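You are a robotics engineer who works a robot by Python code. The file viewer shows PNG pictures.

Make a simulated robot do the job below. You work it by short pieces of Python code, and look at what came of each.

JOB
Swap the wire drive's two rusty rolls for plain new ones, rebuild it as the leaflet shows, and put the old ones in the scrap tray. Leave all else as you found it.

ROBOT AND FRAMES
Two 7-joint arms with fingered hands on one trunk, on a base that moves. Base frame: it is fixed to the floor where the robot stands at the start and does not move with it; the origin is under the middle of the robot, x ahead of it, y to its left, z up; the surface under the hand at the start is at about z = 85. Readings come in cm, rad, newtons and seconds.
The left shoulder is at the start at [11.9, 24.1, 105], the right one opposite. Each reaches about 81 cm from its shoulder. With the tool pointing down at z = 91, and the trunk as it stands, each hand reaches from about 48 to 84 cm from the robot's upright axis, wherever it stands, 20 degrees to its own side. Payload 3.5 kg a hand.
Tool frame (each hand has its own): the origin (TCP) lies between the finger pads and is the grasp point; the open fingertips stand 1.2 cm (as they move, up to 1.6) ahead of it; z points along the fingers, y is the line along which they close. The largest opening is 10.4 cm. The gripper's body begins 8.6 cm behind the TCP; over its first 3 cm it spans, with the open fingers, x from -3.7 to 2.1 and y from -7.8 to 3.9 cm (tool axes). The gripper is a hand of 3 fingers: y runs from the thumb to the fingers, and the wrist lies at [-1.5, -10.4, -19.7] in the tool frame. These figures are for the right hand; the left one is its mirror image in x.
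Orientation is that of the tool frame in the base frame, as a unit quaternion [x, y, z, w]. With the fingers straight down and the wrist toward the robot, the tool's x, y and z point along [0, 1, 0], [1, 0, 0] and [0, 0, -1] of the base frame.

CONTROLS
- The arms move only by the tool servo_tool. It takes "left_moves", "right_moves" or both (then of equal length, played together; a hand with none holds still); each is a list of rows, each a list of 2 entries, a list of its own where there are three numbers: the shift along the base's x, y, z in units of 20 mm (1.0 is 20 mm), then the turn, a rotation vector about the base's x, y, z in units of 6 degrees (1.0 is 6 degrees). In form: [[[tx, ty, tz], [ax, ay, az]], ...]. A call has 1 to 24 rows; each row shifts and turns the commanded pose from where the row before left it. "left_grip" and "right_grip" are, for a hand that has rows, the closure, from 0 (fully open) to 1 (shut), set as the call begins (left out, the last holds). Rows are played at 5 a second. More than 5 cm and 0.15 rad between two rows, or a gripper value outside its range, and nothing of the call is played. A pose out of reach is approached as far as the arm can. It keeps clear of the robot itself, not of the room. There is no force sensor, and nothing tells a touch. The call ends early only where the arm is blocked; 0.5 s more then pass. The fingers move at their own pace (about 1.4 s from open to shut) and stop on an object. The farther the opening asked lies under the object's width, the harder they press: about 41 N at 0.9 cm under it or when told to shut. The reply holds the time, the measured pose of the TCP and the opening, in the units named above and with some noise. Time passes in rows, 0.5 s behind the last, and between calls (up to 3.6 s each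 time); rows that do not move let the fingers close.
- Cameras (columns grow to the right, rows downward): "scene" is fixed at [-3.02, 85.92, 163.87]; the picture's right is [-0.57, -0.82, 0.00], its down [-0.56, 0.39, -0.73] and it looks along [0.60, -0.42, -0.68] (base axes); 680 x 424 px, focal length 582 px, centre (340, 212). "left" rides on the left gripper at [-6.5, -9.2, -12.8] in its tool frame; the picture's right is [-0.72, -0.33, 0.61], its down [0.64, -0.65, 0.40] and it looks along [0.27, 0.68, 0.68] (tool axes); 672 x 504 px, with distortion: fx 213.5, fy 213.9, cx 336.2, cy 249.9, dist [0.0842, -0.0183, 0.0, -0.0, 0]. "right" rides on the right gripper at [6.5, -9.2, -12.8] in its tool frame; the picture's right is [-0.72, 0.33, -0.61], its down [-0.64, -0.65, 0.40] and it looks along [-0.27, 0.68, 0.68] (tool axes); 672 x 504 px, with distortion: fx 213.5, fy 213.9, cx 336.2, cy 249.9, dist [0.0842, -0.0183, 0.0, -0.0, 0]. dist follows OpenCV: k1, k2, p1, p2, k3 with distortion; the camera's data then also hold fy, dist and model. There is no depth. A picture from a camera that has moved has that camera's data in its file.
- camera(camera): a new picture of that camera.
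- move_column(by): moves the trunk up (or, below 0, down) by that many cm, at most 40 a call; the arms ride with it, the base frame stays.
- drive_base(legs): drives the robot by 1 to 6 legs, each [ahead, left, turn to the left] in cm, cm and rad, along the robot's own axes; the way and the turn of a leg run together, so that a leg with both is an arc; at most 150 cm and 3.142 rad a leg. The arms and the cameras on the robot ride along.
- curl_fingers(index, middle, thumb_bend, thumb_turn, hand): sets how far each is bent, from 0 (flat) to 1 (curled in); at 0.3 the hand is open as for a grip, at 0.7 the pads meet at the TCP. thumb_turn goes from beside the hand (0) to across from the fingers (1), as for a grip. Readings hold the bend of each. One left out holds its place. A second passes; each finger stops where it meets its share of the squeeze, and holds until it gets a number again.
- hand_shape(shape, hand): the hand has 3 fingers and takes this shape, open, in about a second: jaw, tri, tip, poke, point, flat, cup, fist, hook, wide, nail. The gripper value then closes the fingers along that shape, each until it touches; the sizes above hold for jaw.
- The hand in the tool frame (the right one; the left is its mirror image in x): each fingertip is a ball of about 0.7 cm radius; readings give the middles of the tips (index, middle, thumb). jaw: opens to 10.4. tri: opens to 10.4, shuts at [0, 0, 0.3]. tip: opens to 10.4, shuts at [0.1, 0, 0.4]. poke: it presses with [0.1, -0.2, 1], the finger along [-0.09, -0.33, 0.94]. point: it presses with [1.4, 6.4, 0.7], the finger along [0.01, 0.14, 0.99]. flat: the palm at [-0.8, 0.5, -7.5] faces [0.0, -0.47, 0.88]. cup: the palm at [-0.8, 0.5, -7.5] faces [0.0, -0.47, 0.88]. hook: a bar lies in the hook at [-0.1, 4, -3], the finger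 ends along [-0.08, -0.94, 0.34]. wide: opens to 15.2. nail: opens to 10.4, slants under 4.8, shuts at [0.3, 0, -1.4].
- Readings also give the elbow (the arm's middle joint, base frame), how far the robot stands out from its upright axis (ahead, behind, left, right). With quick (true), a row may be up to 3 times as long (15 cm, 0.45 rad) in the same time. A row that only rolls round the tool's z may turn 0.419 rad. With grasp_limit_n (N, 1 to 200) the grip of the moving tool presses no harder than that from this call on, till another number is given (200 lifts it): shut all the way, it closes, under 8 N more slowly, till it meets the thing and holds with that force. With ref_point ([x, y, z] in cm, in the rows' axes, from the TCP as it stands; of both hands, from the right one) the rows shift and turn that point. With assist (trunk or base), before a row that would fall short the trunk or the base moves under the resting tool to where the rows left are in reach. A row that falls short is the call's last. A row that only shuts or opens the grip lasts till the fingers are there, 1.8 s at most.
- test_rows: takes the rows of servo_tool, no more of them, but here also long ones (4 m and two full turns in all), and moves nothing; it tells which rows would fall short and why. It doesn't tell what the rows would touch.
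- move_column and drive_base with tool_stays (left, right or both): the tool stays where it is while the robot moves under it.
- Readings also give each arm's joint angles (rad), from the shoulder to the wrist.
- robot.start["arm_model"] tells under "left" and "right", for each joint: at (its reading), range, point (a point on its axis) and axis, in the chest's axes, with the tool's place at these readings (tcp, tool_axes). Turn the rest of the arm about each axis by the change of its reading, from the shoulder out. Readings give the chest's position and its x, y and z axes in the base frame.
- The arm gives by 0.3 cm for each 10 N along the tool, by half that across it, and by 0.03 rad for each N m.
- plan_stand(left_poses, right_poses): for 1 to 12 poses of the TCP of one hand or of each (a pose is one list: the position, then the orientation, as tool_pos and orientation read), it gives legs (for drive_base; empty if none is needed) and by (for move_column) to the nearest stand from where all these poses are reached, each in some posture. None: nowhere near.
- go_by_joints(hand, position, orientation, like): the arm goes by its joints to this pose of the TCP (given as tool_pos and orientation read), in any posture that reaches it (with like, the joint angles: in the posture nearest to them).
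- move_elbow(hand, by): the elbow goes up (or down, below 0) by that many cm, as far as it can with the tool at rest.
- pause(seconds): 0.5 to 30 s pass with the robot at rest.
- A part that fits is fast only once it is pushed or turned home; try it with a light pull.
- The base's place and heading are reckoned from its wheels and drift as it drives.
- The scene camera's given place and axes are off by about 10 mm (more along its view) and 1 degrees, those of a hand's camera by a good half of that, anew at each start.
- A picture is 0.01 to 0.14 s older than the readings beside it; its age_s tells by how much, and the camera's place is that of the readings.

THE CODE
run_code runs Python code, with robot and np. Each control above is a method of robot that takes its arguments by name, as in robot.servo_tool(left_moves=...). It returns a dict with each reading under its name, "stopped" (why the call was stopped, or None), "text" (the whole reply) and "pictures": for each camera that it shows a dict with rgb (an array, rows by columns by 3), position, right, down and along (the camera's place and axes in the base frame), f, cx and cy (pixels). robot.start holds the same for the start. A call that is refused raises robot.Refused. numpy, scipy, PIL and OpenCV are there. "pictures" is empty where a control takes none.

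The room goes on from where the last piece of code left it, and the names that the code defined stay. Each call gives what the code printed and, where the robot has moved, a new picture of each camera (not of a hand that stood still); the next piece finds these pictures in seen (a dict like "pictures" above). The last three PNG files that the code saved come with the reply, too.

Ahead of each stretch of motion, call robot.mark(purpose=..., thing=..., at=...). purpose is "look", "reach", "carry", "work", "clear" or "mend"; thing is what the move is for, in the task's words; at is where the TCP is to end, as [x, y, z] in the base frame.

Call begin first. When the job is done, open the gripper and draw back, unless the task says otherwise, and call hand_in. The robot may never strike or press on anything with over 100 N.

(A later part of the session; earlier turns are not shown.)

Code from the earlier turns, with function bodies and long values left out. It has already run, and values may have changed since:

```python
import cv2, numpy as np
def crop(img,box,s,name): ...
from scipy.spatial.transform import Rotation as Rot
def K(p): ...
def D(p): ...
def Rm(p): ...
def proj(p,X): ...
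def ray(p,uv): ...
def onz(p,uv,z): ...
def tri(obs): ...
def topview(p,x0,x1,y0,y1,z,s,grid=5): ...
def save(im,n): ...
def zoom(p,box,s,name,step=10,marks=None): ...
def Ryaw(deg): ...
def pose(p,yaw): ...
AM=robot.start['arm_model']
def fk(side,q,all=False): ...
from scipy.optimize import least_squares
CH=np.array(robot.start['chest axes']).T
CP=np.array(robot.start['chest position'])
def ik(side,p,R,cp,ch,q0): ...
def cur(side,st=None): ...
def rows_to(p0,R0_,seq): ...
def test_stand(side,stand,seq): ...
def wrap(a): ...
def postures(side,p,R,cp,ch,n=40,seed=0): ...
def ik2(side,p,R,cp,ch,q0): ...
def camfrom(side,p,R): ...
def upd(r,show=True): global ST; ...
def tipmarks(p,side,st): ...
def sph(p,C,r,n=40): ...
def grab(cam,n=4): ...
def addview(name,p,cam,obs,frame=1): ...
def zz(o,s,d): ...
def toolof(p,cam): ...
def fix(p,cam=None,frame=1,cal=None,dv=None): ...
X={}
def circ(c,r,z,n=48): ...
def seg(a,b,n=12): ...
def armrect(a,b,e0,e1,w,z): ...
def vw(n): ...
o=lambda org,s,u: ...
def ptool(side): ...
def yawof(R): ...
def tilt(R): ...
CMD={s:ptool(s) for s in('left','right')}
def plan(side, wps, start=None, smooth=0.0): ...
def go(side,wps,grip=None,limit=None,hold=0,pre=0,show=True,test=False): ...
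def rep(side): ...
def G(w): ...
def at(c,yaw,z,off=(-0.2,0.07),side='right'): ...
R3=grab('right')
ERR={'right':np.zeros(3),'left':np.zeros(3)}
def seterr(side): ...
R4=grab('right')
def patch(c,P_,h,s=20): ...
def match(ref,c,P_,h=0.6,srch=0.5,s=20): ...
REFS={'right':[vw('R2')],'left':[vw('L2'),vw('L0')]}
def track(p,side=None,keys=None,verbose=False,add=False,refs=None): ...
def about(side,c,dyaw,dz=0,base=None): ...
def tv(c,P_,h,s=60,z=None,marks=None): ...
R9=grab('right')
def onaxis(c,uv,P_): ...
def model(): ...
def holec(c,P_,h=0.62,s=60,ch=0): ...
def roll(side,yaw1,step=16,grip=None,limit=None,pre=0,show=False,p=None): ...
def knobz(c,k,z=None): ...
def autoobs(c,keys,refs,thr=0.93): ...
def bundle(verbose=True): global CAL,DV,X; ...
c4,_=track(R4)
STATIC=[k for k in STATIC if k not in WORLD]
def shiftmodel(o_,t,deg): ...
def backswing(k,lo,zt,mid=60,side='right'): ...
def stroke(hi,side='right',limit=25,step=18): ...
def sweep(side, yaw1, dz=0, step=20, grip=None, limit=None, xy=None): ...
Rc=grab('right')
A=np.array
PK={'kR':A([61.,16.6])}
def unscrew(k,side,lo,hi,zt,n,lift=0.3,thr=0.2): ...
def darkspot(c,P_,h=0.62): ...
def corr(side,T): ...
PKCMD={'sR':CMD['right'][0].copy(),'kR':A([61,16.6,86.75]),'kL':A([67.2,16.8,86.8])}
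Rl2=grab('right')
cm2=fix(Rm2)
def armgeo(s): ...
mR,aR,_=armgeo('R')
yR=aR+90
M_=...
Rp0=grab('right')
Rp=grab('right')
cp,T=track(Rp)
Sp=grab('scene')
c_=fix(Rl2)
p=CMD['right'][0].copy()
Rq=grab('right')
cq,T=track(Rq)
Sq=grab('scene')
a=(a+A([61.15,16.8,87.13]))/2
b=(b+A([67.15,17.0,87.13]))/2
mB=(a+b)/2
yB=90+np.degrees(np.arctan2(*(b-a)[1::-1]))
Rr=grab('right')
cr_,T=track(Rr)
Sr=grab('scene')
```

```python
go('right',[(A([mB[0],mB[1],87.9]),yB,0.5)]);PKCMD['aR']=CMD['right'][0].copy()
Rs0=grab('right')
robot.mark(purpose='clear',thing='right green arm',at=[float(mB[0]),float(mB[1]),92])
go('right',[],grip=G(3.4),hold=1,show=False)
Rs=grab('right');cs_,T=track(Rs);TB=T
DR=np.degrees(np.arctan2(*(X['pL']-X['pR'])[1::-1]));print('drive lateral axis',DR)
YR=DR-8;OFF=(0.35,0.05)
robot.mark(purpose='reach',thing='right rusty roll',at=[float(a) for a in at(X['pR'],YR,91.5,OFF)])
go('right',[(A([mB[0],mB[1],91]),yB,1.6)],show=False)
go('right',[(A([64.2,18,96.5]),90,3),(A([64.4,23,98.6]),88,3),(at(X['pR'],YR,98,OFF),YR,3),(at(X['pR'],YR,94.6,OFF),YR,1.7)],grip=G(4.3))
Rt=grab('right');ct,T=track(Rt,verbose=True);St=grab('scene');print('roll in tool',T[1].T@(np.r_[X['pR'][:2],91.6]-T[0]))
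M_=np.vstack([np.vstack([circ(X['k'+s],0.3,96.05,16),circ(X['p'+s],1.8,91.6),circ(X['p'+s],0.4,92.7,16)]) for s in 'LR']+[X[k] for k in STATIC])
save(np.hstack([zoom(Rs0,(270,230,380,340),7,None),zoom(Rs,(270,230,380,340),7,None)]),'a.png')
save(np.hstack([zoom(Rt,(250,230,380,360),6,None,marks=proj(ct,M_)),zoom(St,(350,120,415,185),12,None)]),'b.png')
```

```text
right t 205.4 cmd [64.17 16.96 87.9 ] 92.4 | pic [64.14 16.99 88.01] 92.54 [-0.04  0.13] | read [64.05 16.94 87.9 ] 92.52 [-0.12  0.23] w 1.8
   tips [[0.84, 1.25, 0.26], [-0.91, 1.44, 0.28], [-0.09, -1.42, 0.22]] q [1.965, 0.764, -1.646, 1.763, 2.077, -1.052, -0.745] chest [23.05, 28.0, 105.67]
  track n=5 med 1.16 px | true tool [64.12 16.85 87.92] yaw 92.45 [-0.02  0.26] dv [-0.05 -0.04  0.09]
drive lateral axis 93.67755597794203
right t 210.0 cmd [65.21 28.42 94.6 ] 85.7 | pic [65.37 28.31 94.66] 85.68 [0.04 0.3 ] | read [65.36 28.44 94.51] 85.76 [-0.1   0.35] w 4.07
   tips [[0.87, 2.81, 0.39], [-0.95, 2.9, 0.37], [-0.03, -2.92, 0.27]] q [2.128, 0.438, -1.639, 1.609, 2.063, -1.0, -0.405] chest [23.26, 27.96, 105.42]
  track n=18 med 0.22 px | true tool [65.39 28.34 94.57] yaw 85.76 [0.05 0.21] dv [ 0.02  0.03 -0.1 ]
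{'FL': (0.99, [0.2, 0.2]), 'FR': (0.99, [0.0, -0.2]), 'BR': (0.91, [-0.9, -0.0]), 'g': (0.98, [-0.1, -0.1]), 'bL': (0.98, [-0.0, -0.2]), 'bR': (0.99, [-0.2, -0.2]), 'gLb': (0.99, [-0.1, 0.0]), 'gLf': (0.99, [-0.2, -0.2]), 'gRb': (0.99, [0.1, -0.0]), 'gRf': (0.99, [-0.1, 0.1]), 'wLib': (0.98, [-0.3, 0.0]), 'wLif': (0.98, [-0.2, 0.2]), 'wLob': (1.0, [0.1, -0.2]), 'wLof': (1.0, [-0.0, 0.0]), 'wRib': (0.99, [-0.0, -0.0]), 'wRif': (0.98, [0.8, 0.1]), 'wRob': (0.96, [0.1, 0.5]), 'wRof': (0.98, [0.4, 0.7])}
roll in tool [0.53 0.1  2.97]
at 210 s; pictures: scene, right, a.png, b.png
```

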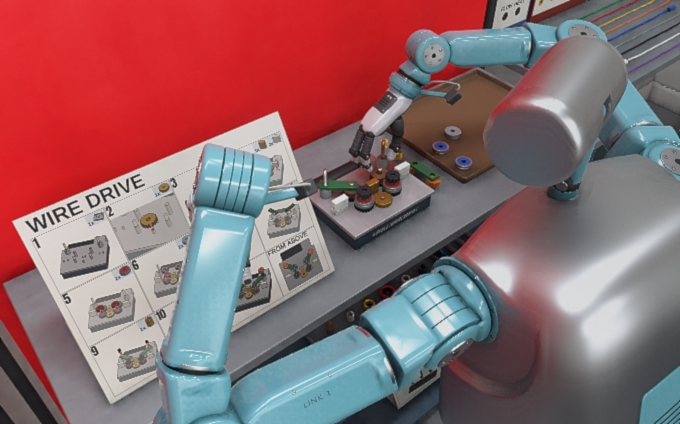

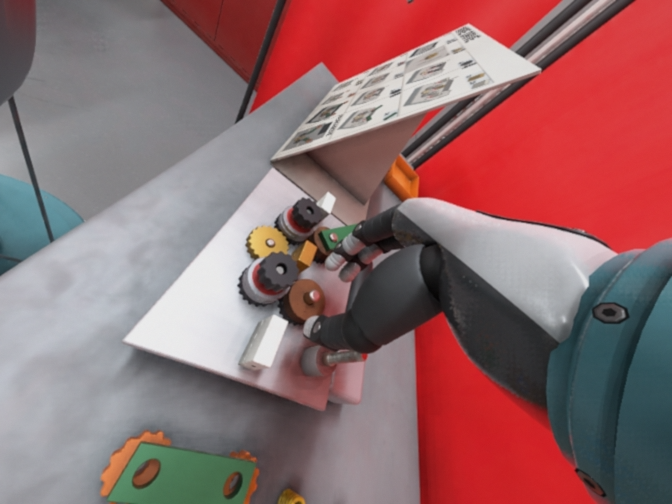

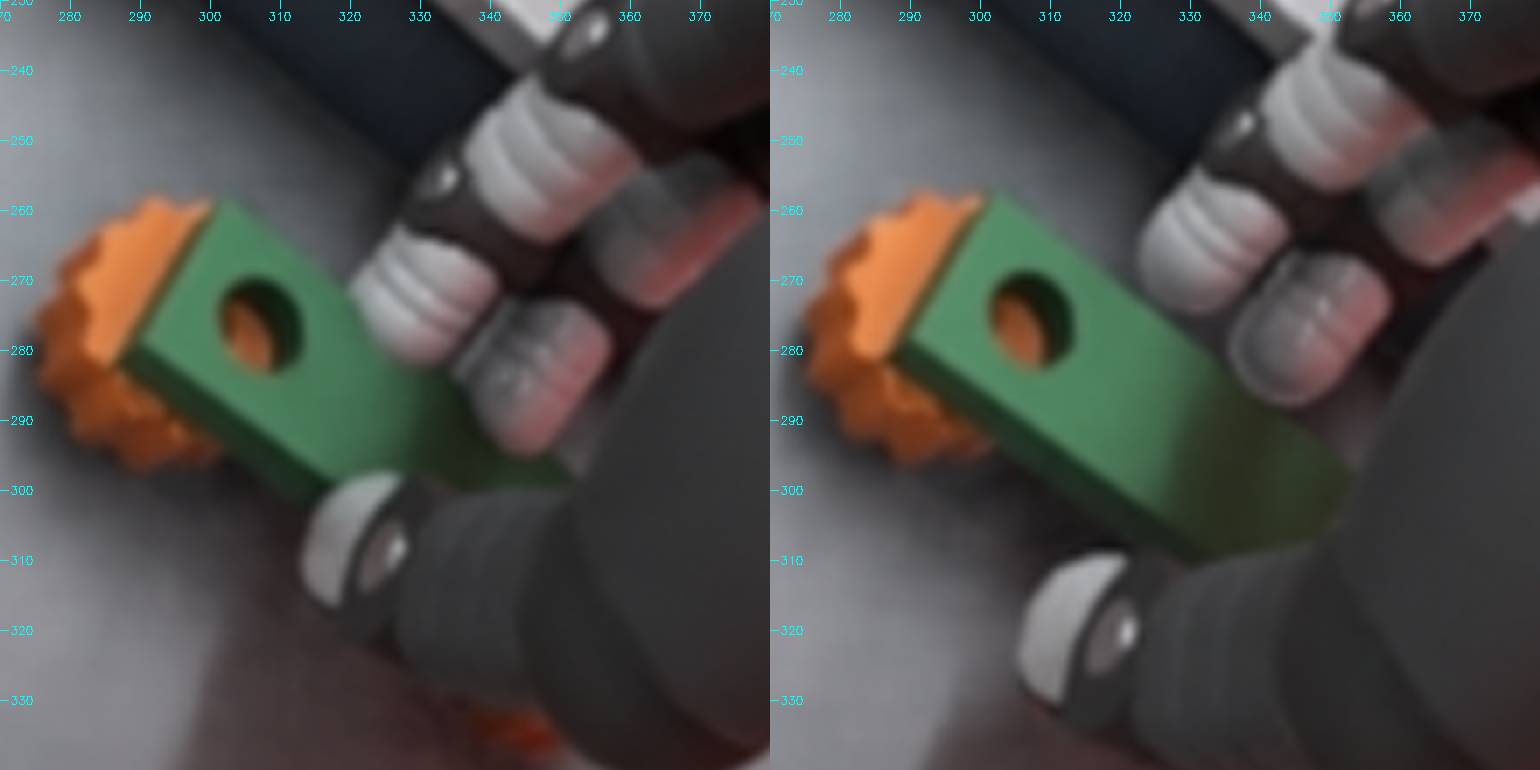

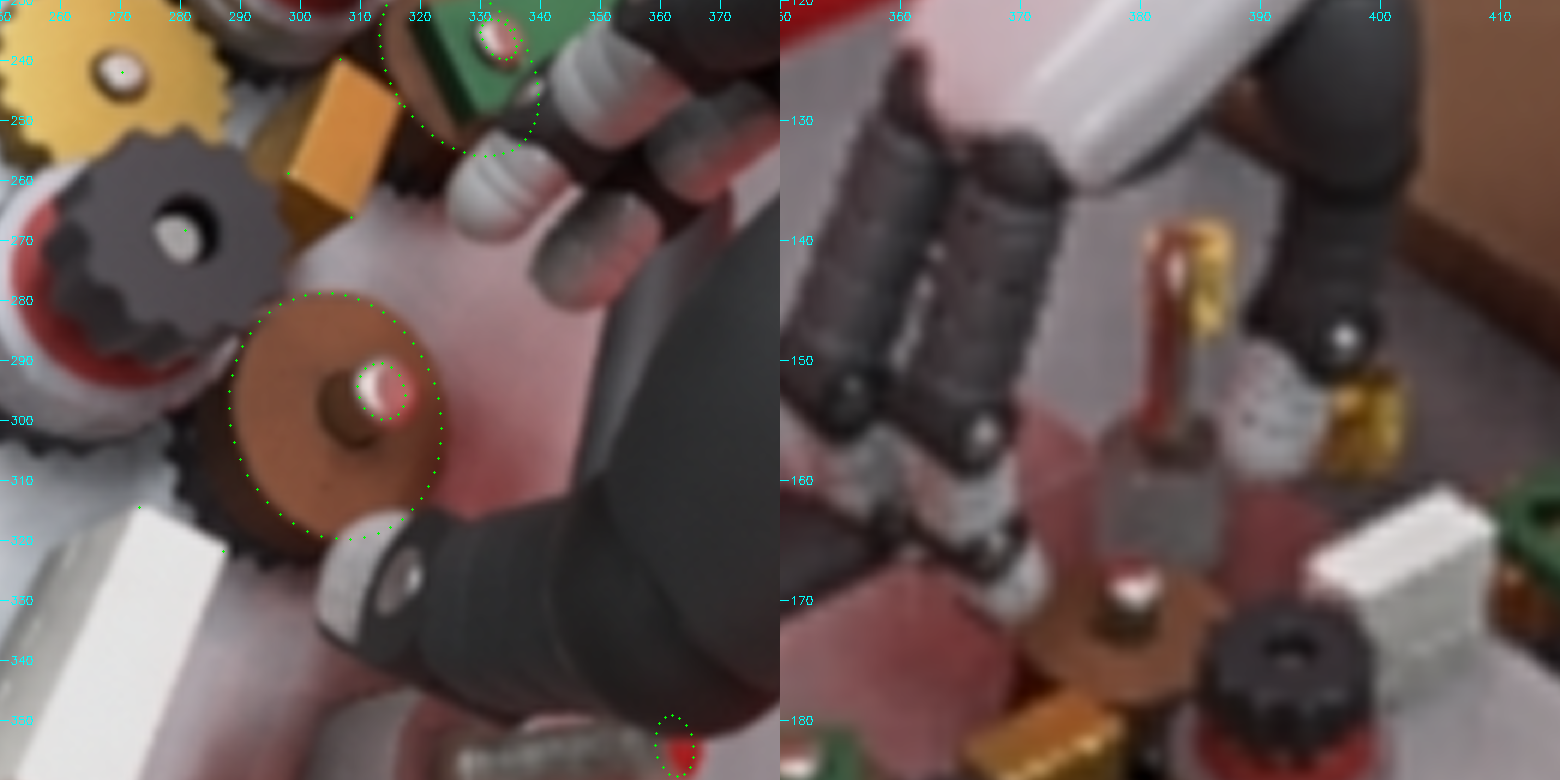

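```python
REFS['right'].append(ct);corr('right',T)
pg=at(X['pR'],YR,91.55,OFF)-ERR['right']
go('right',[(pg+[0,0,2.2],YR,1.0),(pg,YR,0.6)])
Ru=grab('right');cu,T=track(Ru);Su=grab('scene');print('roll in tool',T[1].T@(np.r_[X['pR'][:2],91.6]-T[0]))
save(np.hstack([zoom(Ru,(260,230,380,350),6.5,None,marks=proj(cu,M_)),zoom(Su,(350,130,415,195),12,None)]),'b.png')
```

```text
right t 211.5 cmd [65.04 28.49 91.58] 85.7 | pic [65.05 28.57 91.54] 85.81 [-0.02  0.17] | read [65.   28.62 91.7 ] 85.76 [0.01 0.34] w 4.07
   tips [[0.87, 2.81, 0.39], [-0.95, 2.9, 0.37], [-0.03, -2.92, 0.27]] q [2.084, 0.443, -1.684, 1.644, 2.019, -0.93, -0.403] chest [22.99, 28.06, 105.74]
  track n=17 med 0.34 px | true tool [65.08 28.49 91.66] yaw 85.85 [-0.1  0.1] dv [ 0.03 -0.08  0.12]
roll in tool [ 0.21 -0.01  0.06]
at 212 s; pictures: scene, right, b.png
```

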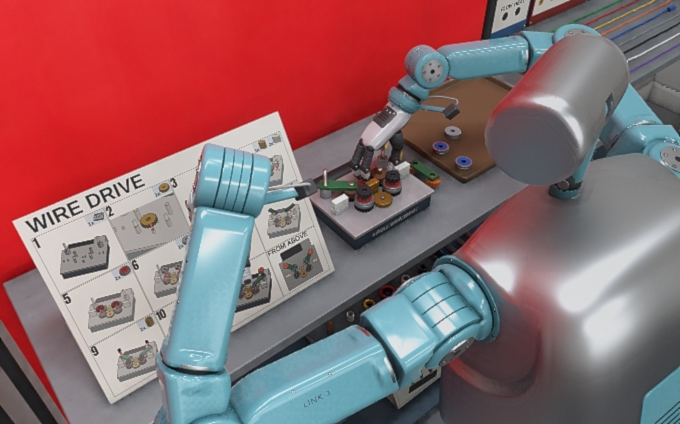

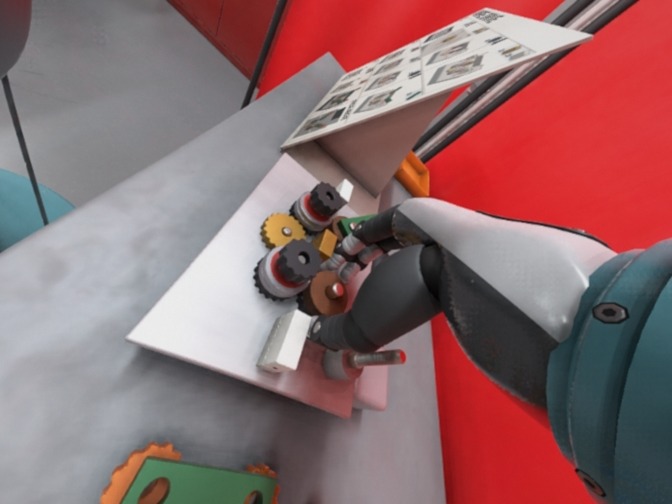

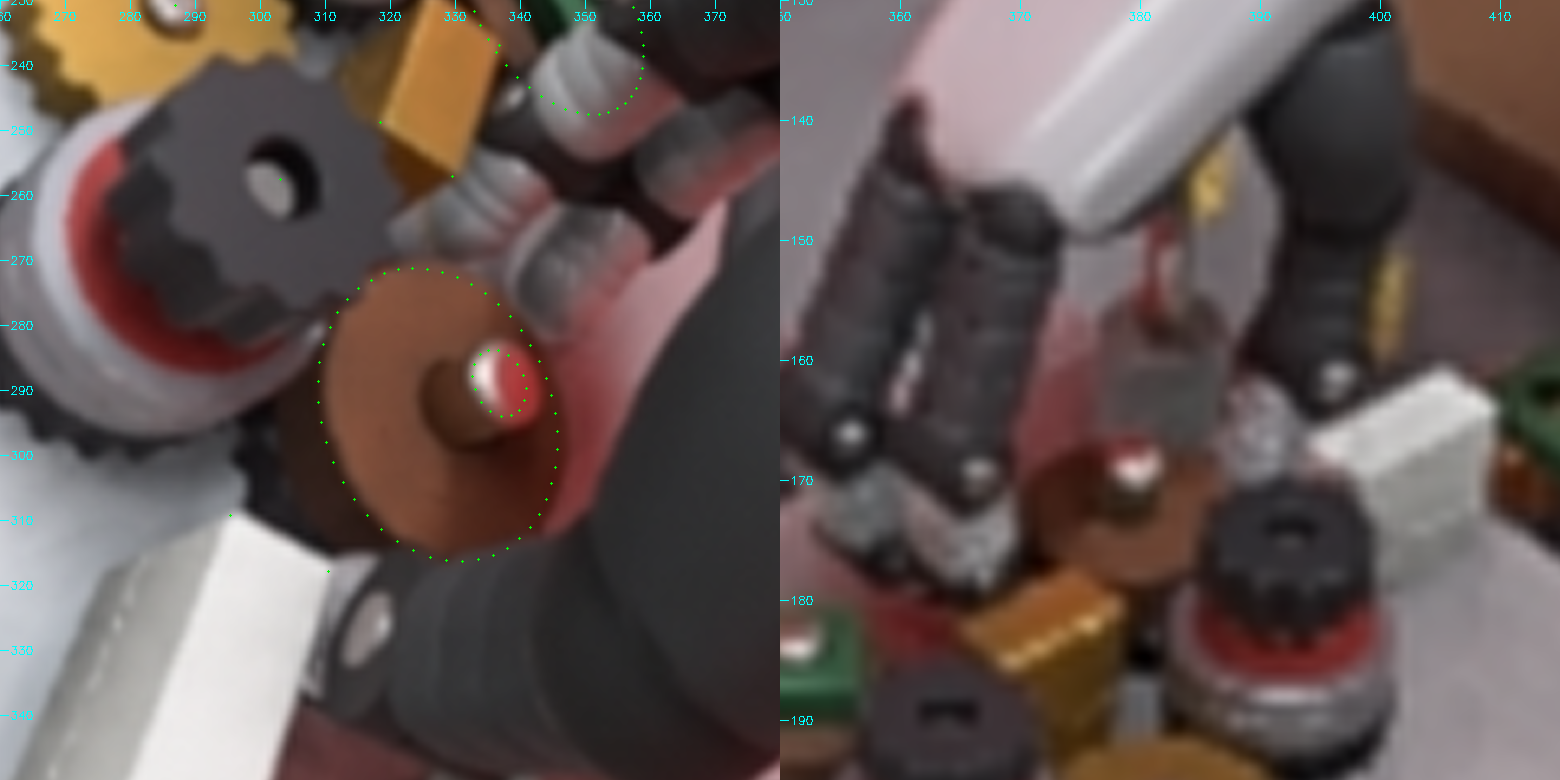

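```python
go('right',[(pg+[0.08,0,-0.05],YR,1)],grip=1.0,limit=8,hold=1)
Rv=grab('right');cv_,T=track(Rv);Tv=T;print('roll in tool',T[1].T@(np.r_[X['pR'][:2],91.6]-T[0]))
robot.mark(purpose='carry',thing='right rusty roll',at=[81,25,86.3])
p=CMD['right'][0].copy()
go('right',[(p+[0,0,0.6],YR,0.3)])
Rw=grab('right');cw,T=track(Rw);Sw=grab('scene')
save(np.hstack([zoom(Rv,(270,240,370,340),7.5,None),zoom(Rw,(270,240,370,340),7.5,None)]),'b.png')
```

```text
right t 212.9 cmd [65.12 28.49 91.53] 85.7 | pic [65.15 28.39 91.63] 85.72 [-0.05  0.2 ] | read [65.   28.51 91.6 ] 85.76 [-0.1   0.35] w 2.95
   tips [[0.88, 2.17, 0.37], [-0.78, 2.16, 0.37], [0.02, -2.45, 0.32]] q [2.082, 0.445, -1.684, 1.644, 2.021, -0.932, -0.405] chest [23.0, 28.04, 105.74]
  track n=17 med 0.32 px | true tool [65.09 28.41 91.71] yaw 85.85 [-0.08  0.1 ] dv [-0.06  0.02  0.08]
roll in tool [0.23 0.06 0.11]
right t 213.7 cmd [65.12 28.49 92.13] 85.7 | pic [65.17 28.48 92.26] 85.81 [-0.04  0.23] | read [65.11 28.52 92.14] 85.76 [-0.1   0.35] w 2.8
   tips [[0.88, 2.17, 0.37], [-0.87, 2.09, 0.41], [-0.01, -2.29, 0.29]] q [2.089, 0.443, -1.674, 1.637, 2.028, -0.946, -0.405] chest [23.0, 28.04, 105.74]
  track n=17 med 0.14 px | true tool [65.16 28.39 92.29] yaw 85.85 [-0.08 -0.01] dv [-0.01 -0.1   0.03]
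at 214 s; pictures: scene, right, b.png
```

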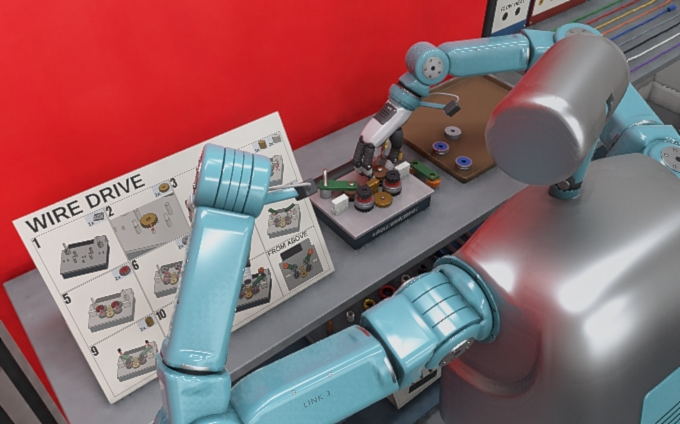

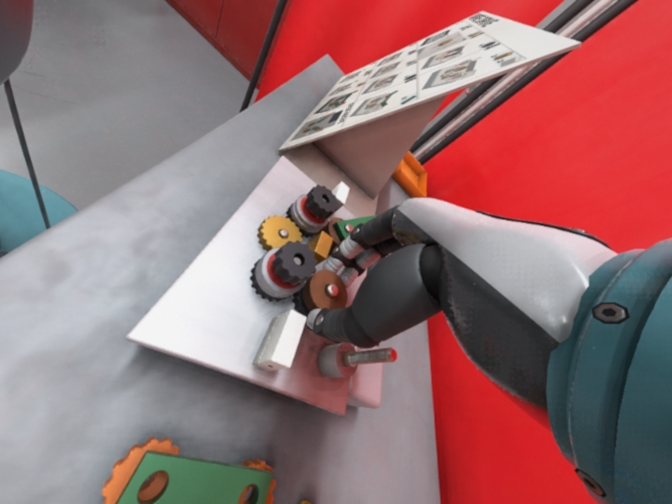

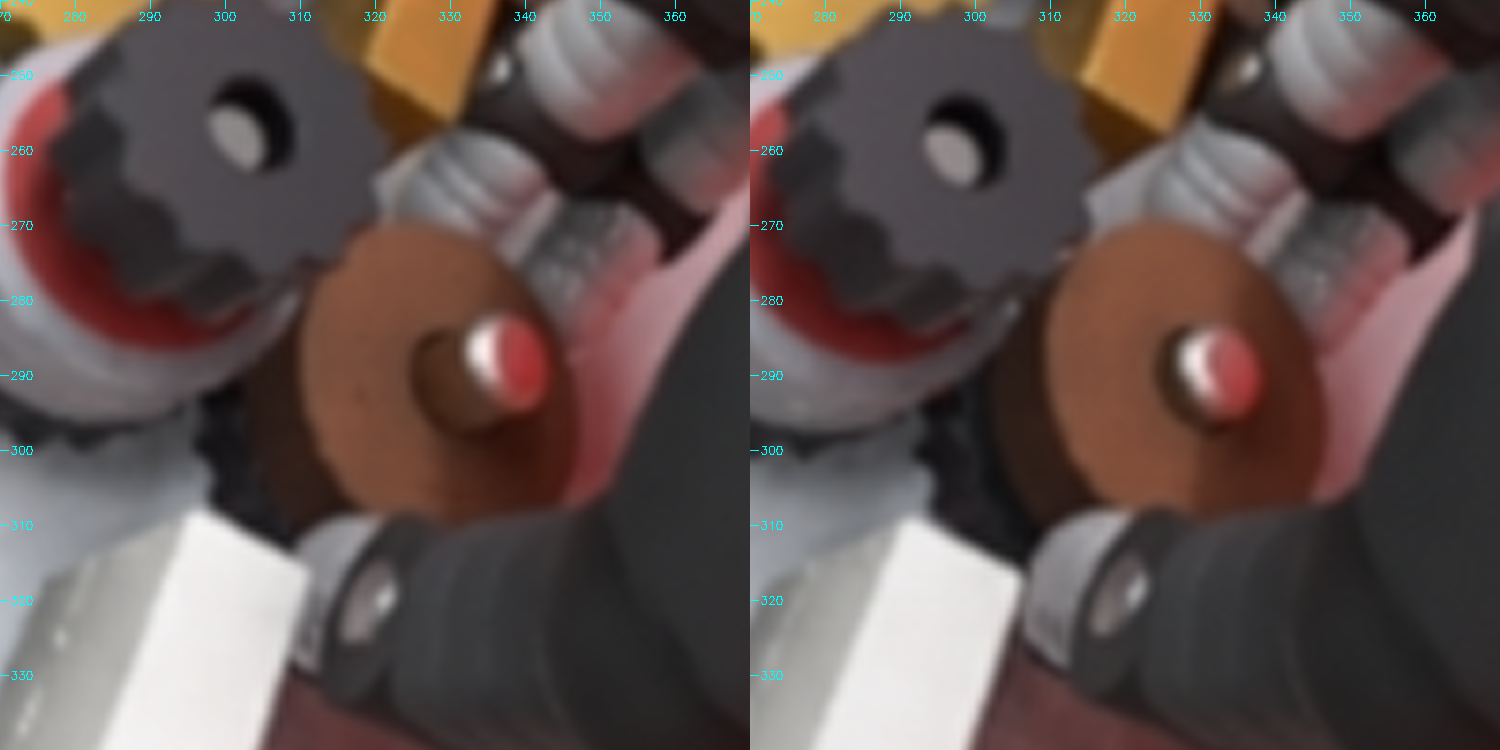

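```python
a=zoom(R3,(235,0,315,115),8,None);b=zoom(R9,(310,65,390,180),8,None)
save(np.hstack([a,b]),'a.png')
a=zoom(Rr,(400,115,480,215),8,None);b=zoom(R4,(235,0,315,100),8,None)
save(np.hstack([a,b]),'b.png')
zoom(Rr,(330,0,672,215),4,'c.png',step=20);
```

```text
at 214 s; pictures: a.png, b.png, c.png
```

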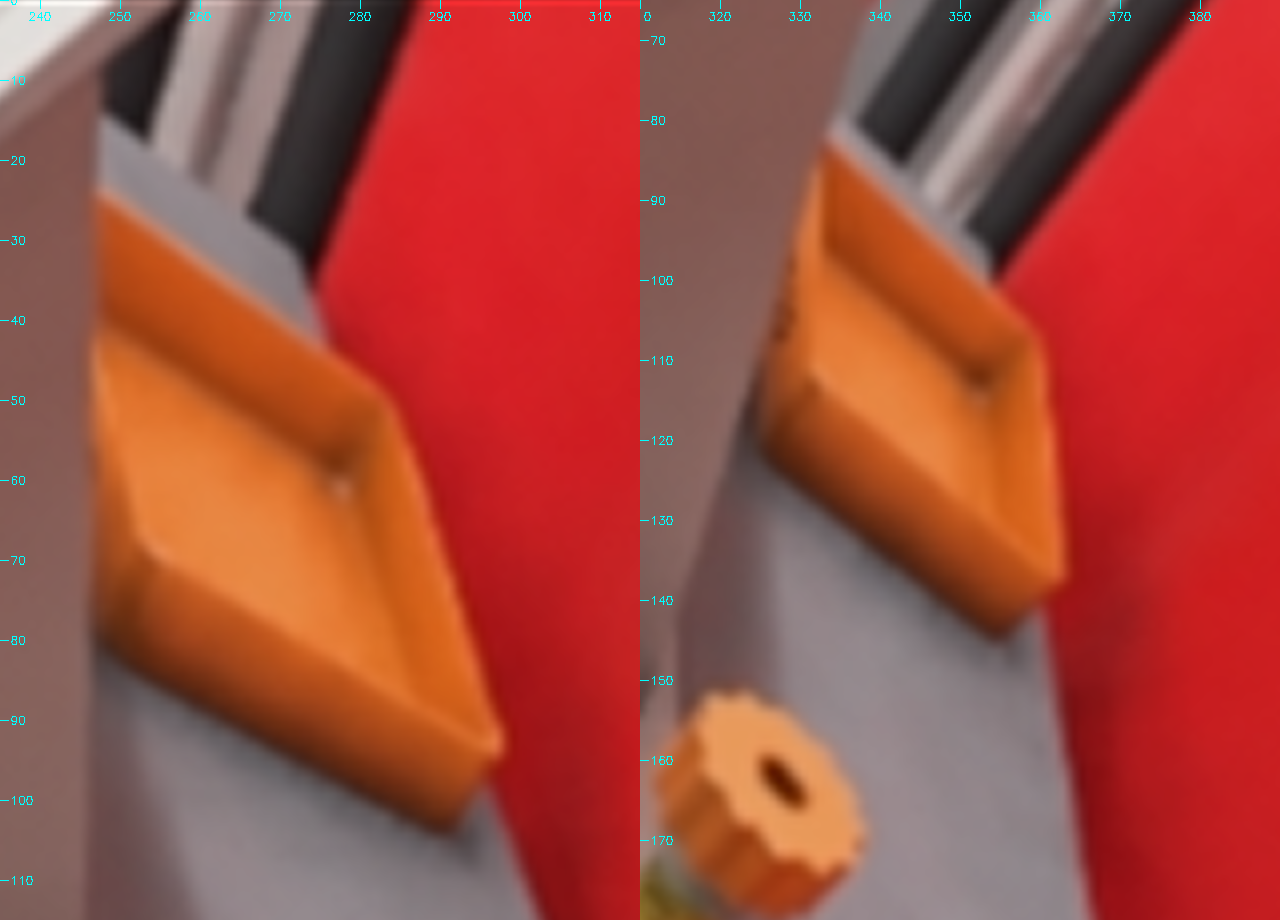

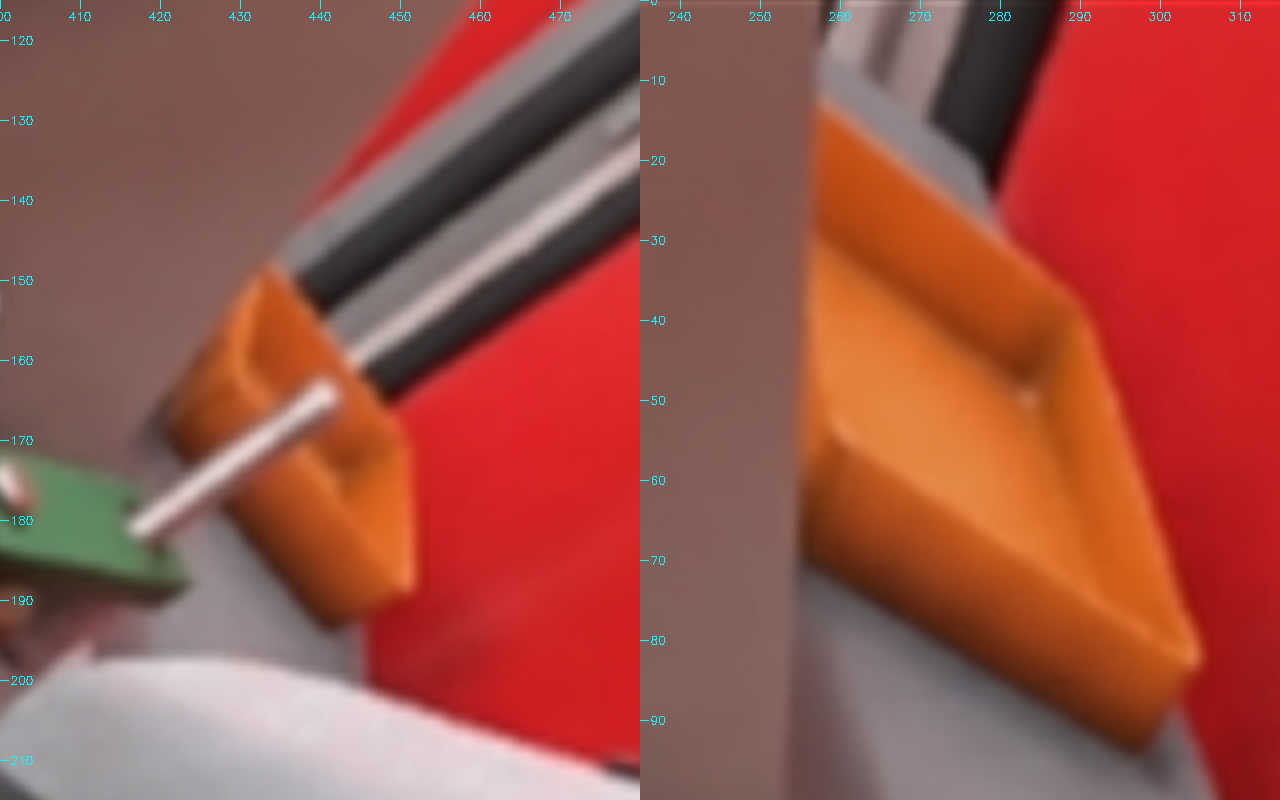

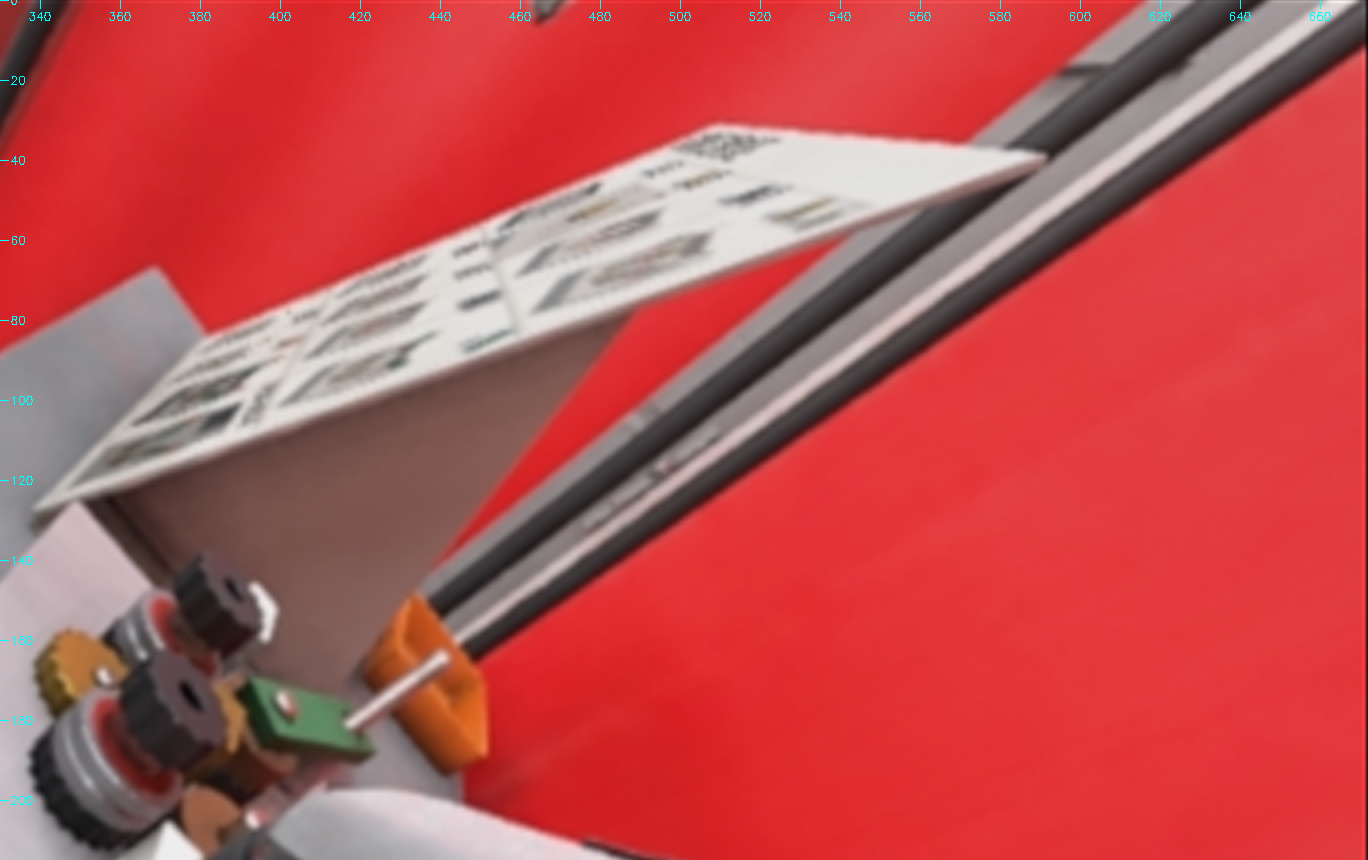

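```python
cR3,cR9,cR4,cRr=vw('R3'),vw('R9'),c4,cr_
for n,obs in dict(NB=[(cR3,(297.7,93.5)),(cR9,(363.2,137.5)),(cRr,(451.7,188.7)),(cR4,(305,82.5)),(vw('R1'),(308,66))],FB=[(cR3,(283.7,49)),(cR9,(360,106.5)),(cRr,(451,169)),(cR4,(290.5,38)),(vw('R1'),(298,37))],NF=[(cR3,(253.5,69)),(cR9,(331,112)),(cRr,(429,161.5)),(cR4,(259.5,54))],FF=[(cR9,(333.7,82)),(cRr,(433.7,147.7))],LTL=[(cRr,(510,31)),(vw('S'),(12.3,221))]).items():
    print(n,tri([(c_,A(u,float)) for c_,u in obs]))
def ony(c,uv,y):
    v=ray(c,uv);return c['position']+v*(y-c['position'][1])/v[1]
print('rib',ony(cRr,(421,166),56.3),ony(cRr,(489,77),56.3),ony(vw('R1'),(277,86),56.3),ony(vw('R1'),(287,15),56.3))
# curtain's left edge (line) from two views
def plane(c,u1,u2):
    n=np.cross(ray(c,u1),ray(c,u2));n/=np.linalg.norm(n);return n,n@c['position']
def vline(pls,zs=(90,120)):
    return [np.linalg.lstsq(A([p[0][:2] for p in pls]),A([p[1]-p[0][2]*z for p in pls]),rcond=None)[0] for z in zs]
print('curtain left edge',vline([plane(cRr,(450,165),(671,11)),plane(cR3,(275,35),(287,0)),plane(cR9,(355,100),(381,66))]))
print('curtain right edge',vline([plane(vw('S'),(476,66),(487,0)),plane(vw('R1'),(412,406),(429,387))]))
zoom(R9,(318,78,345,125),22,'a.png');zoom(Rc,(340,105,385,165),16,'b.png');zoom(Ru,(380,140,430,205),16,'c.png');
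```

```text
NB (array([84.27, 71.52, 87.78]), [array([-0.1, -0.1]), array([ 0.1, -0.2]), array([-0.2, -0.1]), array([-0.2, -0.2]), array([0.3, 0.4])])
FB (array([83.94, 84.48, 88.  ]), [array([-0.4,  0.2]), array([-0. ,  0.1]), array([0.5, 0.2]), array([-0.9, -1.1]), array([0.4, 0.3])])
NF (array([74.22, 70.74, 87.88]), [array([-1.2, -0.4]), array([0.6, 0. ]), array([0.8, 0.3]), array([-0.8,  0.3])])
FF (array([75.25, 86.02, 87.44]), [array([0.2, 0.1]), array([-0.1, -0.1])])
LTL (array([ 66.01,  89.83, 111.32]), [array([ 0.1, -0. ]), array([0.1, 0.1])])
rib [70.08 56.3  89.56] [ 65.53  56.3  103.95] [70.7  56.3  85.44] [66.78 56.3  99.47]
curtain left edge [array([ 87.62, 100.43]), array([ 89.31, 105.33])]
curtain right edge [array([ 90.1 , -24.52]), array([74.63, -5.89])]
at 214 s; pictures: a.png, b.png, c.png
```

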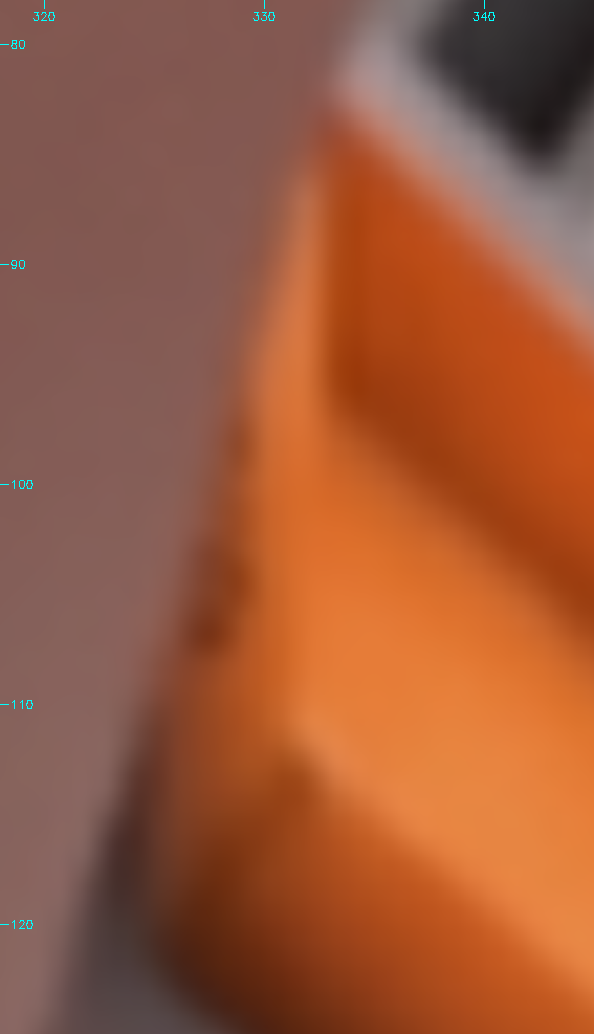

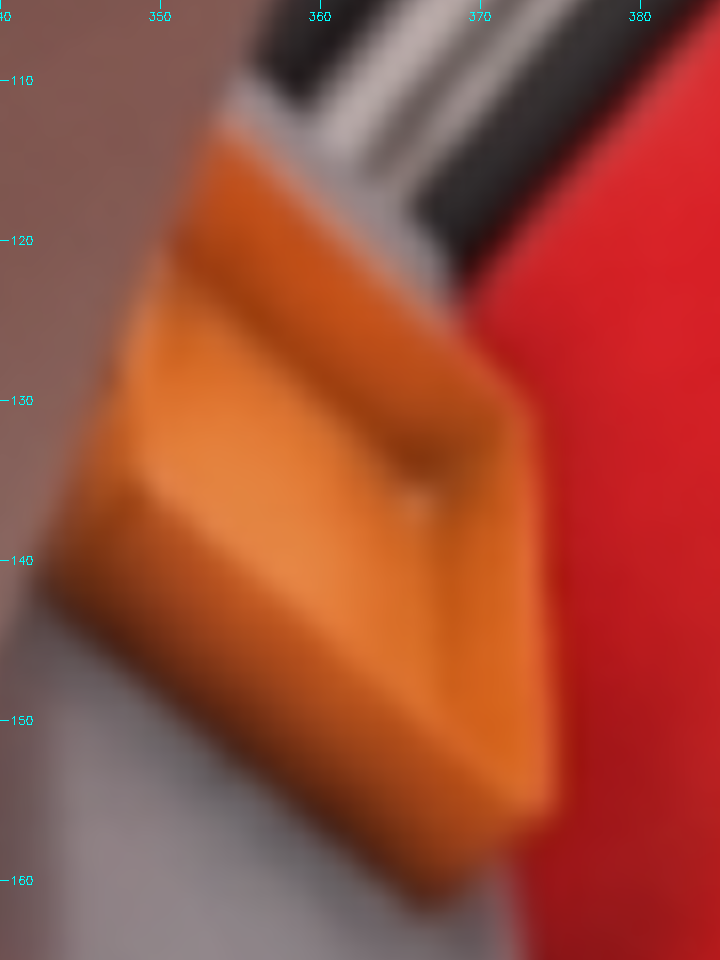

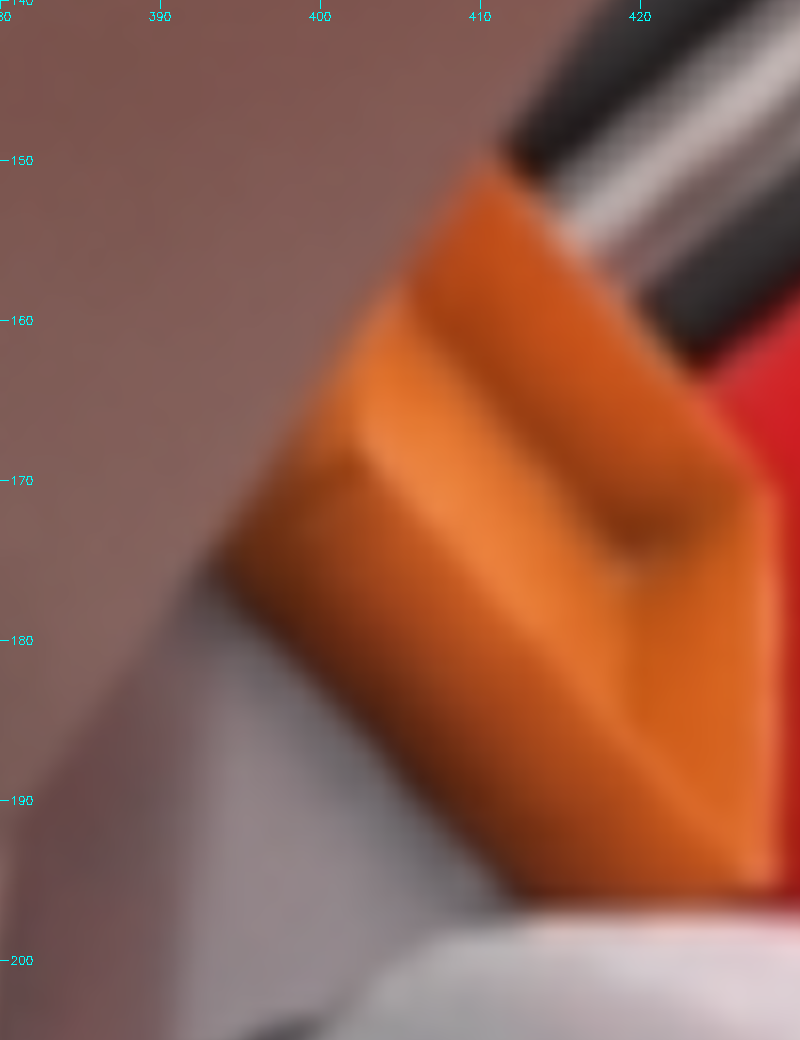

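```python
B0,B1,B2=A([53.45,47.3,85.66]),A([68.35,48.1,111.44]),A([66.0,89.8,111.4])
def d_rect(P_,o_,e1,e2):
    l1,l2=np.linalg.norm(e1),np.linalg.norm(e2);q=P_-o_
    a=np.clip(q@e1/l1**2,0,1);b=np.clip(q@e2/l2**2,0,1)
    return np.linalg.norm(q-a[:,None]*e1-b[:,None]*e2,axis=1)
RIB=np.vstack([seg((70.8,y0,85.3),(65,y0,105),12) for y0 in(56.3,81.5)])
def clear(P_):
    P_=np.atleast_2d(P_)
    db=d_rect(P_,B0+[0.3,0,-0.2],B1-B0,B2-B1);dr=np.min(np.linalg.norm(P_[:,None]-RIB[None],axis=2),1)
    dc=(87.5+(65-P_[:,1])*0.052)-P_[:,0]
    dd=np.min([np.linalg.norm(P_-np.r_[X[k][:2],95.5],axis=1)-1.5 for k in('kL','kR')],0)
    return np.stack([np.minimum(db,dr),dc,dd],1)
def body(side,q,cp,ch):
    T_,A_,pts=fk(side,q,1);W=lambda v:cp+ch@v;sh,el,wr=W(pts[1]),W(pts[3]),W(pts[5]);tcp=W(T_);R=ch@A_;sg=1 if side=='right' else -1
    tp=lambda v:tcp+R@A([sg*v[0],v[1],v[2]])
    return dict(upper=(seg(sh,el,8),6.0),elbow=(el[None],7.5),fore=(seg(el,wr,10),5.0),wrist=(wr[None],6.5),flange=(seg(wr,tp((-1,-4,-12)),4),4.3),cam=(tp((7,-10,-13.8))[None],2.7),hand=(seg(tp((0,-2,-10)),tp((0,2,-6)),3),3.2)),el
def chestof(stand):
    Rz=Rot.from_euler('z',stand[2],degrees=True).as_matrix();return A([stand[0],stand[1],0])+Rz@CP,Rz@CH
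def Rtilt(yaw,t):
    R=Ryaw(yaw);return Rot.from_rotvec(-R[:,0]*np.radians(t)).as_matrix()@R
print(Rtilt(90,30)[:,2])
def ike(side,p,R,cp,ch,q0,ez):
    lo,hi=np.array(AM[side]['range']).T
    def f(q):
        T_,A_,pts=fk(side,q,1)
        return np.r_[(cp+ch@T_-p),20*Rot.from_matrix(ch@A_@R.T).as_rotvec(),0.05*((cp+ch@pts[3])[2]-ez),0.005*(q-q0)]
    s=least_squares(f,np.clip(q0,lo+.02,hi-.02),bounds=(lo+0.05,hi-0.05),max_nfev=40);return s.x,np.linalg.norm(s.fun[:6])
def evalpose(stand,p,R,ez,q0=A([2.0,0.4,-1.5,1.3,1.8,-1.1,0.0])):
    cp,ch=chestof(stand);q,e=ike('right',A(p,float),R,cp,ch,q0,ez);bd,el=body('right',q,cp,ch)
    cl={k:(clear(v[0])-v[1]).min(0) for k,v in bd.items()};m=np.min(list(cl.values()),0)
    return q,e,el,m,min(cl,key=lambda k:cl[k].min())
for stand in((17,35,60),(17,45,45),(17,42,60),(17,50,60),(17,35,80)):
    for yaw,t in((85,0),(85,20),(90,35)):
        for ez in(106,114):
            q,e,el,m,w_=evalpose(stand,(79,75,89),Rtilt(yaw,t),ez);print(stand,yaw,t,ez,'err %.1f'%e,q,'elbow',el,'clear',m,w_)
```

```text
[ 0.    0.5  -0.87]
(17, 35, 60) 85 0 106 err 0.0 [ 1.9   1.01 -1.52  1.42  1.6  -1.02 -0.02] elbow [ 73.78  37.22 106.  ] clear [3.48 1.43 3.47] wrist
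(17, 35, 60) 85 0 114 err 0.0 [ 2.4   0.9  -2.32  1.42  2.03 -0.7  -0.13] elbow [ 72.3   37.96 114.  ] clear [1.3  1.43 9.04] fore
(17, 35, 60) 85 20 106 err 0.0 [ 1.97  1.22 -1.75  1.66  1.59 -0.5   0.01] elbow [ 73.95  30.93 106.  ] clear [3.75 2.28 4.32] wrist
(17, 35, 60) 85 20 114 err 0.0 [ 2.51  1.07 -2.52  1.66  2.01 -0.22 -0.17] elbow [ 72.98  32.57 112.95] clear [3.44 2.28 9.39] wrist
(17, 35, 60) 90 35 106 err 0.0 [ 2.05  1.28 -2.01  1.67  2.74 -0.15 -1.17] elbow [ 73.72  28.86 105.99] clear [1.94 1.   3.41] wrist
(17, 35, 60) 90 35 114 err 0.0 [ 2.09  1.27 -2.06  1.67  2.81 -0.15 -1.24] elbow [ 73.72  28.95 106.36] clear [1.94 1.02 3.76] wrist
(17, 45, 45) 85 0 106 err 0.0 [ 1.89  0.84 -1.5   1.48  1.63 -1.02 -0.07] elbow [ 72.65  37.49 106.  ] clear [2.8  1.43 2.92] wrist
(17, 45, 45) 85 0 114 err 0.0 [ 2.31  0.76 -2.18  1.48  2.05 -0.7  -0.19] elbow [ 71.26  38.27 114.  ] clear [0.59 1.43 9.14] fore
(17, 45, 45) 85 20 106 err 0.0 [ 1.93  1.05 -1.71  1.69  1.7  -0.5  -0.12] elbow [ 72.24  31.3  106.  ] clear [3.75 2.28 3.88] wrist
(17, 45, 45) 85 20 114 err 0.0 [ 2.42  0.9  -2.41  1.69  2.39 -0.2  -0.55] elbow [ 71.17  33.47 114.  ] clear [2.21 2.28 9.88] fore
(17, 45, 45) 90 35 106 err 0.0 [ 1.97  1.11 -1.91  1.69  2.81 -0.22 -1.28] elbow [ 71.85  29.36 105.82] clear [1.94 1.   2.76] wrist
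(17, 45, 45) 90 35 114 err 0.0 [ 1.97  1.11 -1.92  1.69  2.81 -0.22 -1.28] elbow [ 71.86  29.38 105.91] clear [1.94 1.02 2.85] wrist
(17, 42, 60) 85 0 106 err 0.0 [ 1.93  1.24 -1.54  1.66  1.62 -1.02 -0.02] elbow [ 73.88  37.2  106.  ] clear [3.54 1.43 3.05] wrist
(17, 42, 60) 85 0 114 err 0.0 [ 2.63  1.1  -2.5   1.66  1.95 -0.71 -0.11] elbow [ 72.59  37.88 114.  ] clear [1.5  1.43 8.76] wrist
(17, 42, 60) 85 20 106 err 0.0 [ 2.16  1.44 -1.94  1.84  1.66 -0.5  -0.09] elbow [ 72.66  31.2  106.  ] clear [3.75 2.28 3.96] wrist
(17, 42, 60) 85 20 114 err 0.0 [ 2.65  1.37 -2.52  1.84  1.77 -0.4  -0.12] elbow [ 72.55  31.6  108.78] clear [3.77 2.28 6.26] wrist
(17, 42, 60) 90 35 106 err 0.0 [ 2.56  1.49 -2.52  1.82  2.78 -0.22 -1.27] elbow [ 72.01  29.34 105.93] clear [1.94 1.   2.89] wrist
(17, 42, 60) 90 35 114 err 0.0 [ 2.56  1.49 -2.52  1.82  2.78 -0.22 -1.27] elbow [ 72.02  29.37 105.95] clear [1.96 0.99 2.92] wrist
(17, 50, 60) 85 0 106 err 0.0 [ 2.17  1.5  -1.79  1.85  1.68 -1.02 -0.1 ] elbow [ 72.12  37.63 106.  ] clear [1.35 1.43 2.66] upper
(17, 50, 60) 85 0 114 err 0.0 [ 2.84  1.45 -2.52  1.85  1.74 -0.94 -0.11] elbow [ 71.94  37.58 108.13] clear [1.61 1.42 4.56] wrist
(17, 50, 60) 85 20 106 err 0.0 [ 1.56  1.71 -1.34  1.98  1.86 -0.52 -0.33] elbow [ 69.42  32.17 106.  ] clear [3.56 2.28 3.8 ] wrist
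(17, 50, 60) 85 20 114 err 0.0 [ 0.5   1.91 -0.53  1.98  2.49 -0.26 -0.8 ] elbow [ 69.06  34.23 114.  ] clear [1.03 2.28 9.44] fore
(17, 50, 60) 90 35 106 err 0.0 [ 1.63  1.76 -1.58  1.93  2.81 -0.35 -1.38] elbow [ 68.46  30.71 105.62] clear [1.94 1.   2.66] wrist
(17, 50, 60) 90 35 114 err 0.0 [ 1.61  1.76 -1.56  1.93  2.81 -0.35 -1.38] elbow [ 68.47  30.73 105.7 ] clear [1.94 1.02 2.74] wrist
(17, 35, 80) 85 0 106 err 0.0 [ 1.58  1.66 -1.2   1.68  1.65 -1.02 -0.07] elbow [ 72.61  37.5  106.  ] clear [2.78 1.43 2.89] wrist
(17, 35, 80) 85 0 114 err 0.0 [ 0.49  1.9  -0.42  1.68  1.99 -0.71 -0.18] elbow [ 71.35  38.24 114.  ] clear [0.65 1.43 8.98] fore
(17, 35, 80) 85 20 106 err 0.0 [ 1.71  1.86 -1.5   1.84  1.77 -0.51 -0.21] elbow [ 71.01  31.64 106.  ] clear [3.75 2.28 3.74] wrist
(17, 35, 80) 85 20 114 err 0.0 [ 0.86  1.97 -0.94  1.84  2.42 -0.22 -0.66] elbow [ 70.31  33.75 114.  ] clear [1.73 2.28 9.53] fore
(17, 35, 80) 90 35 106 err 0.0 [ 1.72  1.92 -1.68  1.82  2.81 -0.28 -1.33] elbow [ 70.29  29.92 105.72] clear [1.94 1.   2.54] wrist
(17, 35, 80) 90 35 114 err 0.0 [ 1.71  1.92 -1.67  1.82  2.81 -0.28 -1.33] elbow [ 70.3   29.93 105.81] clear [1.94 1.02 2.62] wrist
at 214 s; pictures: none, as the robot has not moved
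```

```python
for p in((81.5,24,86.3),(81.5,31,86.3)):
    for yaw in(45,70,85):
        q,e,el,m,w_=evalpose((17,35,60),p,Ryaw(yaw),108);print(p,yaw,'err %.1f'%e,q,el,m,w_)
p=CMD['right'][0].copy()
hb=Tv[0][2]-90.42;print('roll bottom below tcp',hb)
w=[(p+[0,0,1.9],YR,0.65),(p+[0,0,6.2],YR,1.5),(A([70,28.5,99.3]),78,2.5),(A([79,25.5,97]),58,3.2),(A([81.5,24,91]),50,3),(A([81.5,24,87.5]),50,2)]
go('right',w[:]+[(A([81.5,31,86.3]),50,8)],test=True)
go('right',w)
Rx=grab('right');cx_=fix(Rx)
save(np.hstack([zoom(Rw,(270,240,370,340),7.5,None),zoom(Rx,(270,240,370,340),7.5,None)]),'b.png')
```

```text
(81.5, 24, 86.3) 45 err 0.0 [ 1.72  2.51 -1.53  2.01  1.84 -0.87 -0.32] [ 49.89   3.73 108.  ] [17.36  3.44  1.42] cam
(81.5, 24, 86.3) 70 err 0.0 [ 1.71  2.41 -1.53  1.8   2.17 -1.06 -0.94] [ 52.97   4.54 108.  ] [17.36  4.15  5.48] hand
(81.5, 24, 86.3) 85 err 0.0 [ 1.7   2.32 -1.53  1.67  2.27 -1.22 -1.22] [ 55.36   5.42 108.  ] [17.36  1.58  8.23] wrist
(81.5, 31, 86.3) 45 err 0.0 [ 1.71  2.38 -1.5   2.13  1.64 -0.85  0.01] [ 53.65   4.77 108.  ] [17.28  3.08  1.97] cam
(81.5, 31, 86.3) 70 err 0.0 [ 1.7   2.31 -1.5   1.93  2.05 -0.96 -0.69] [ 55.83   5.62 108.  ] [17.36  3.79  1.43] cam
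(81.5, 31, 86.3) 85 err 0.0 [ 1.68  2.23 -1.49  1.81  2.2  -1.1  -1.01] [ 57.86   6.6  108.  ] [17.36  1.22  3.52] wrist
roll bottom below tcp 1.2854121553597224
every row is in reach
right t 217.6 cmd [81.5 24.  87.5] 50.0 | pic [81.48 23.93 87.67] 50.05 [-0.04 -0.01] | read [81.55 24.05 87.6 ] 50.01 [-0.07  0.15] w 2.83
   tips [[0.88, 2.17, 0.37], [-0.87, 2.09, 0.41], [-0.03, -2.32, 0.29]] q [2.03, 0.297, -1.819, 1.117, 1.887, -0.829, -0.127] chest [23.25, 28.13, 105.52]
at 218 s; pictures: scene, right, b.png
```

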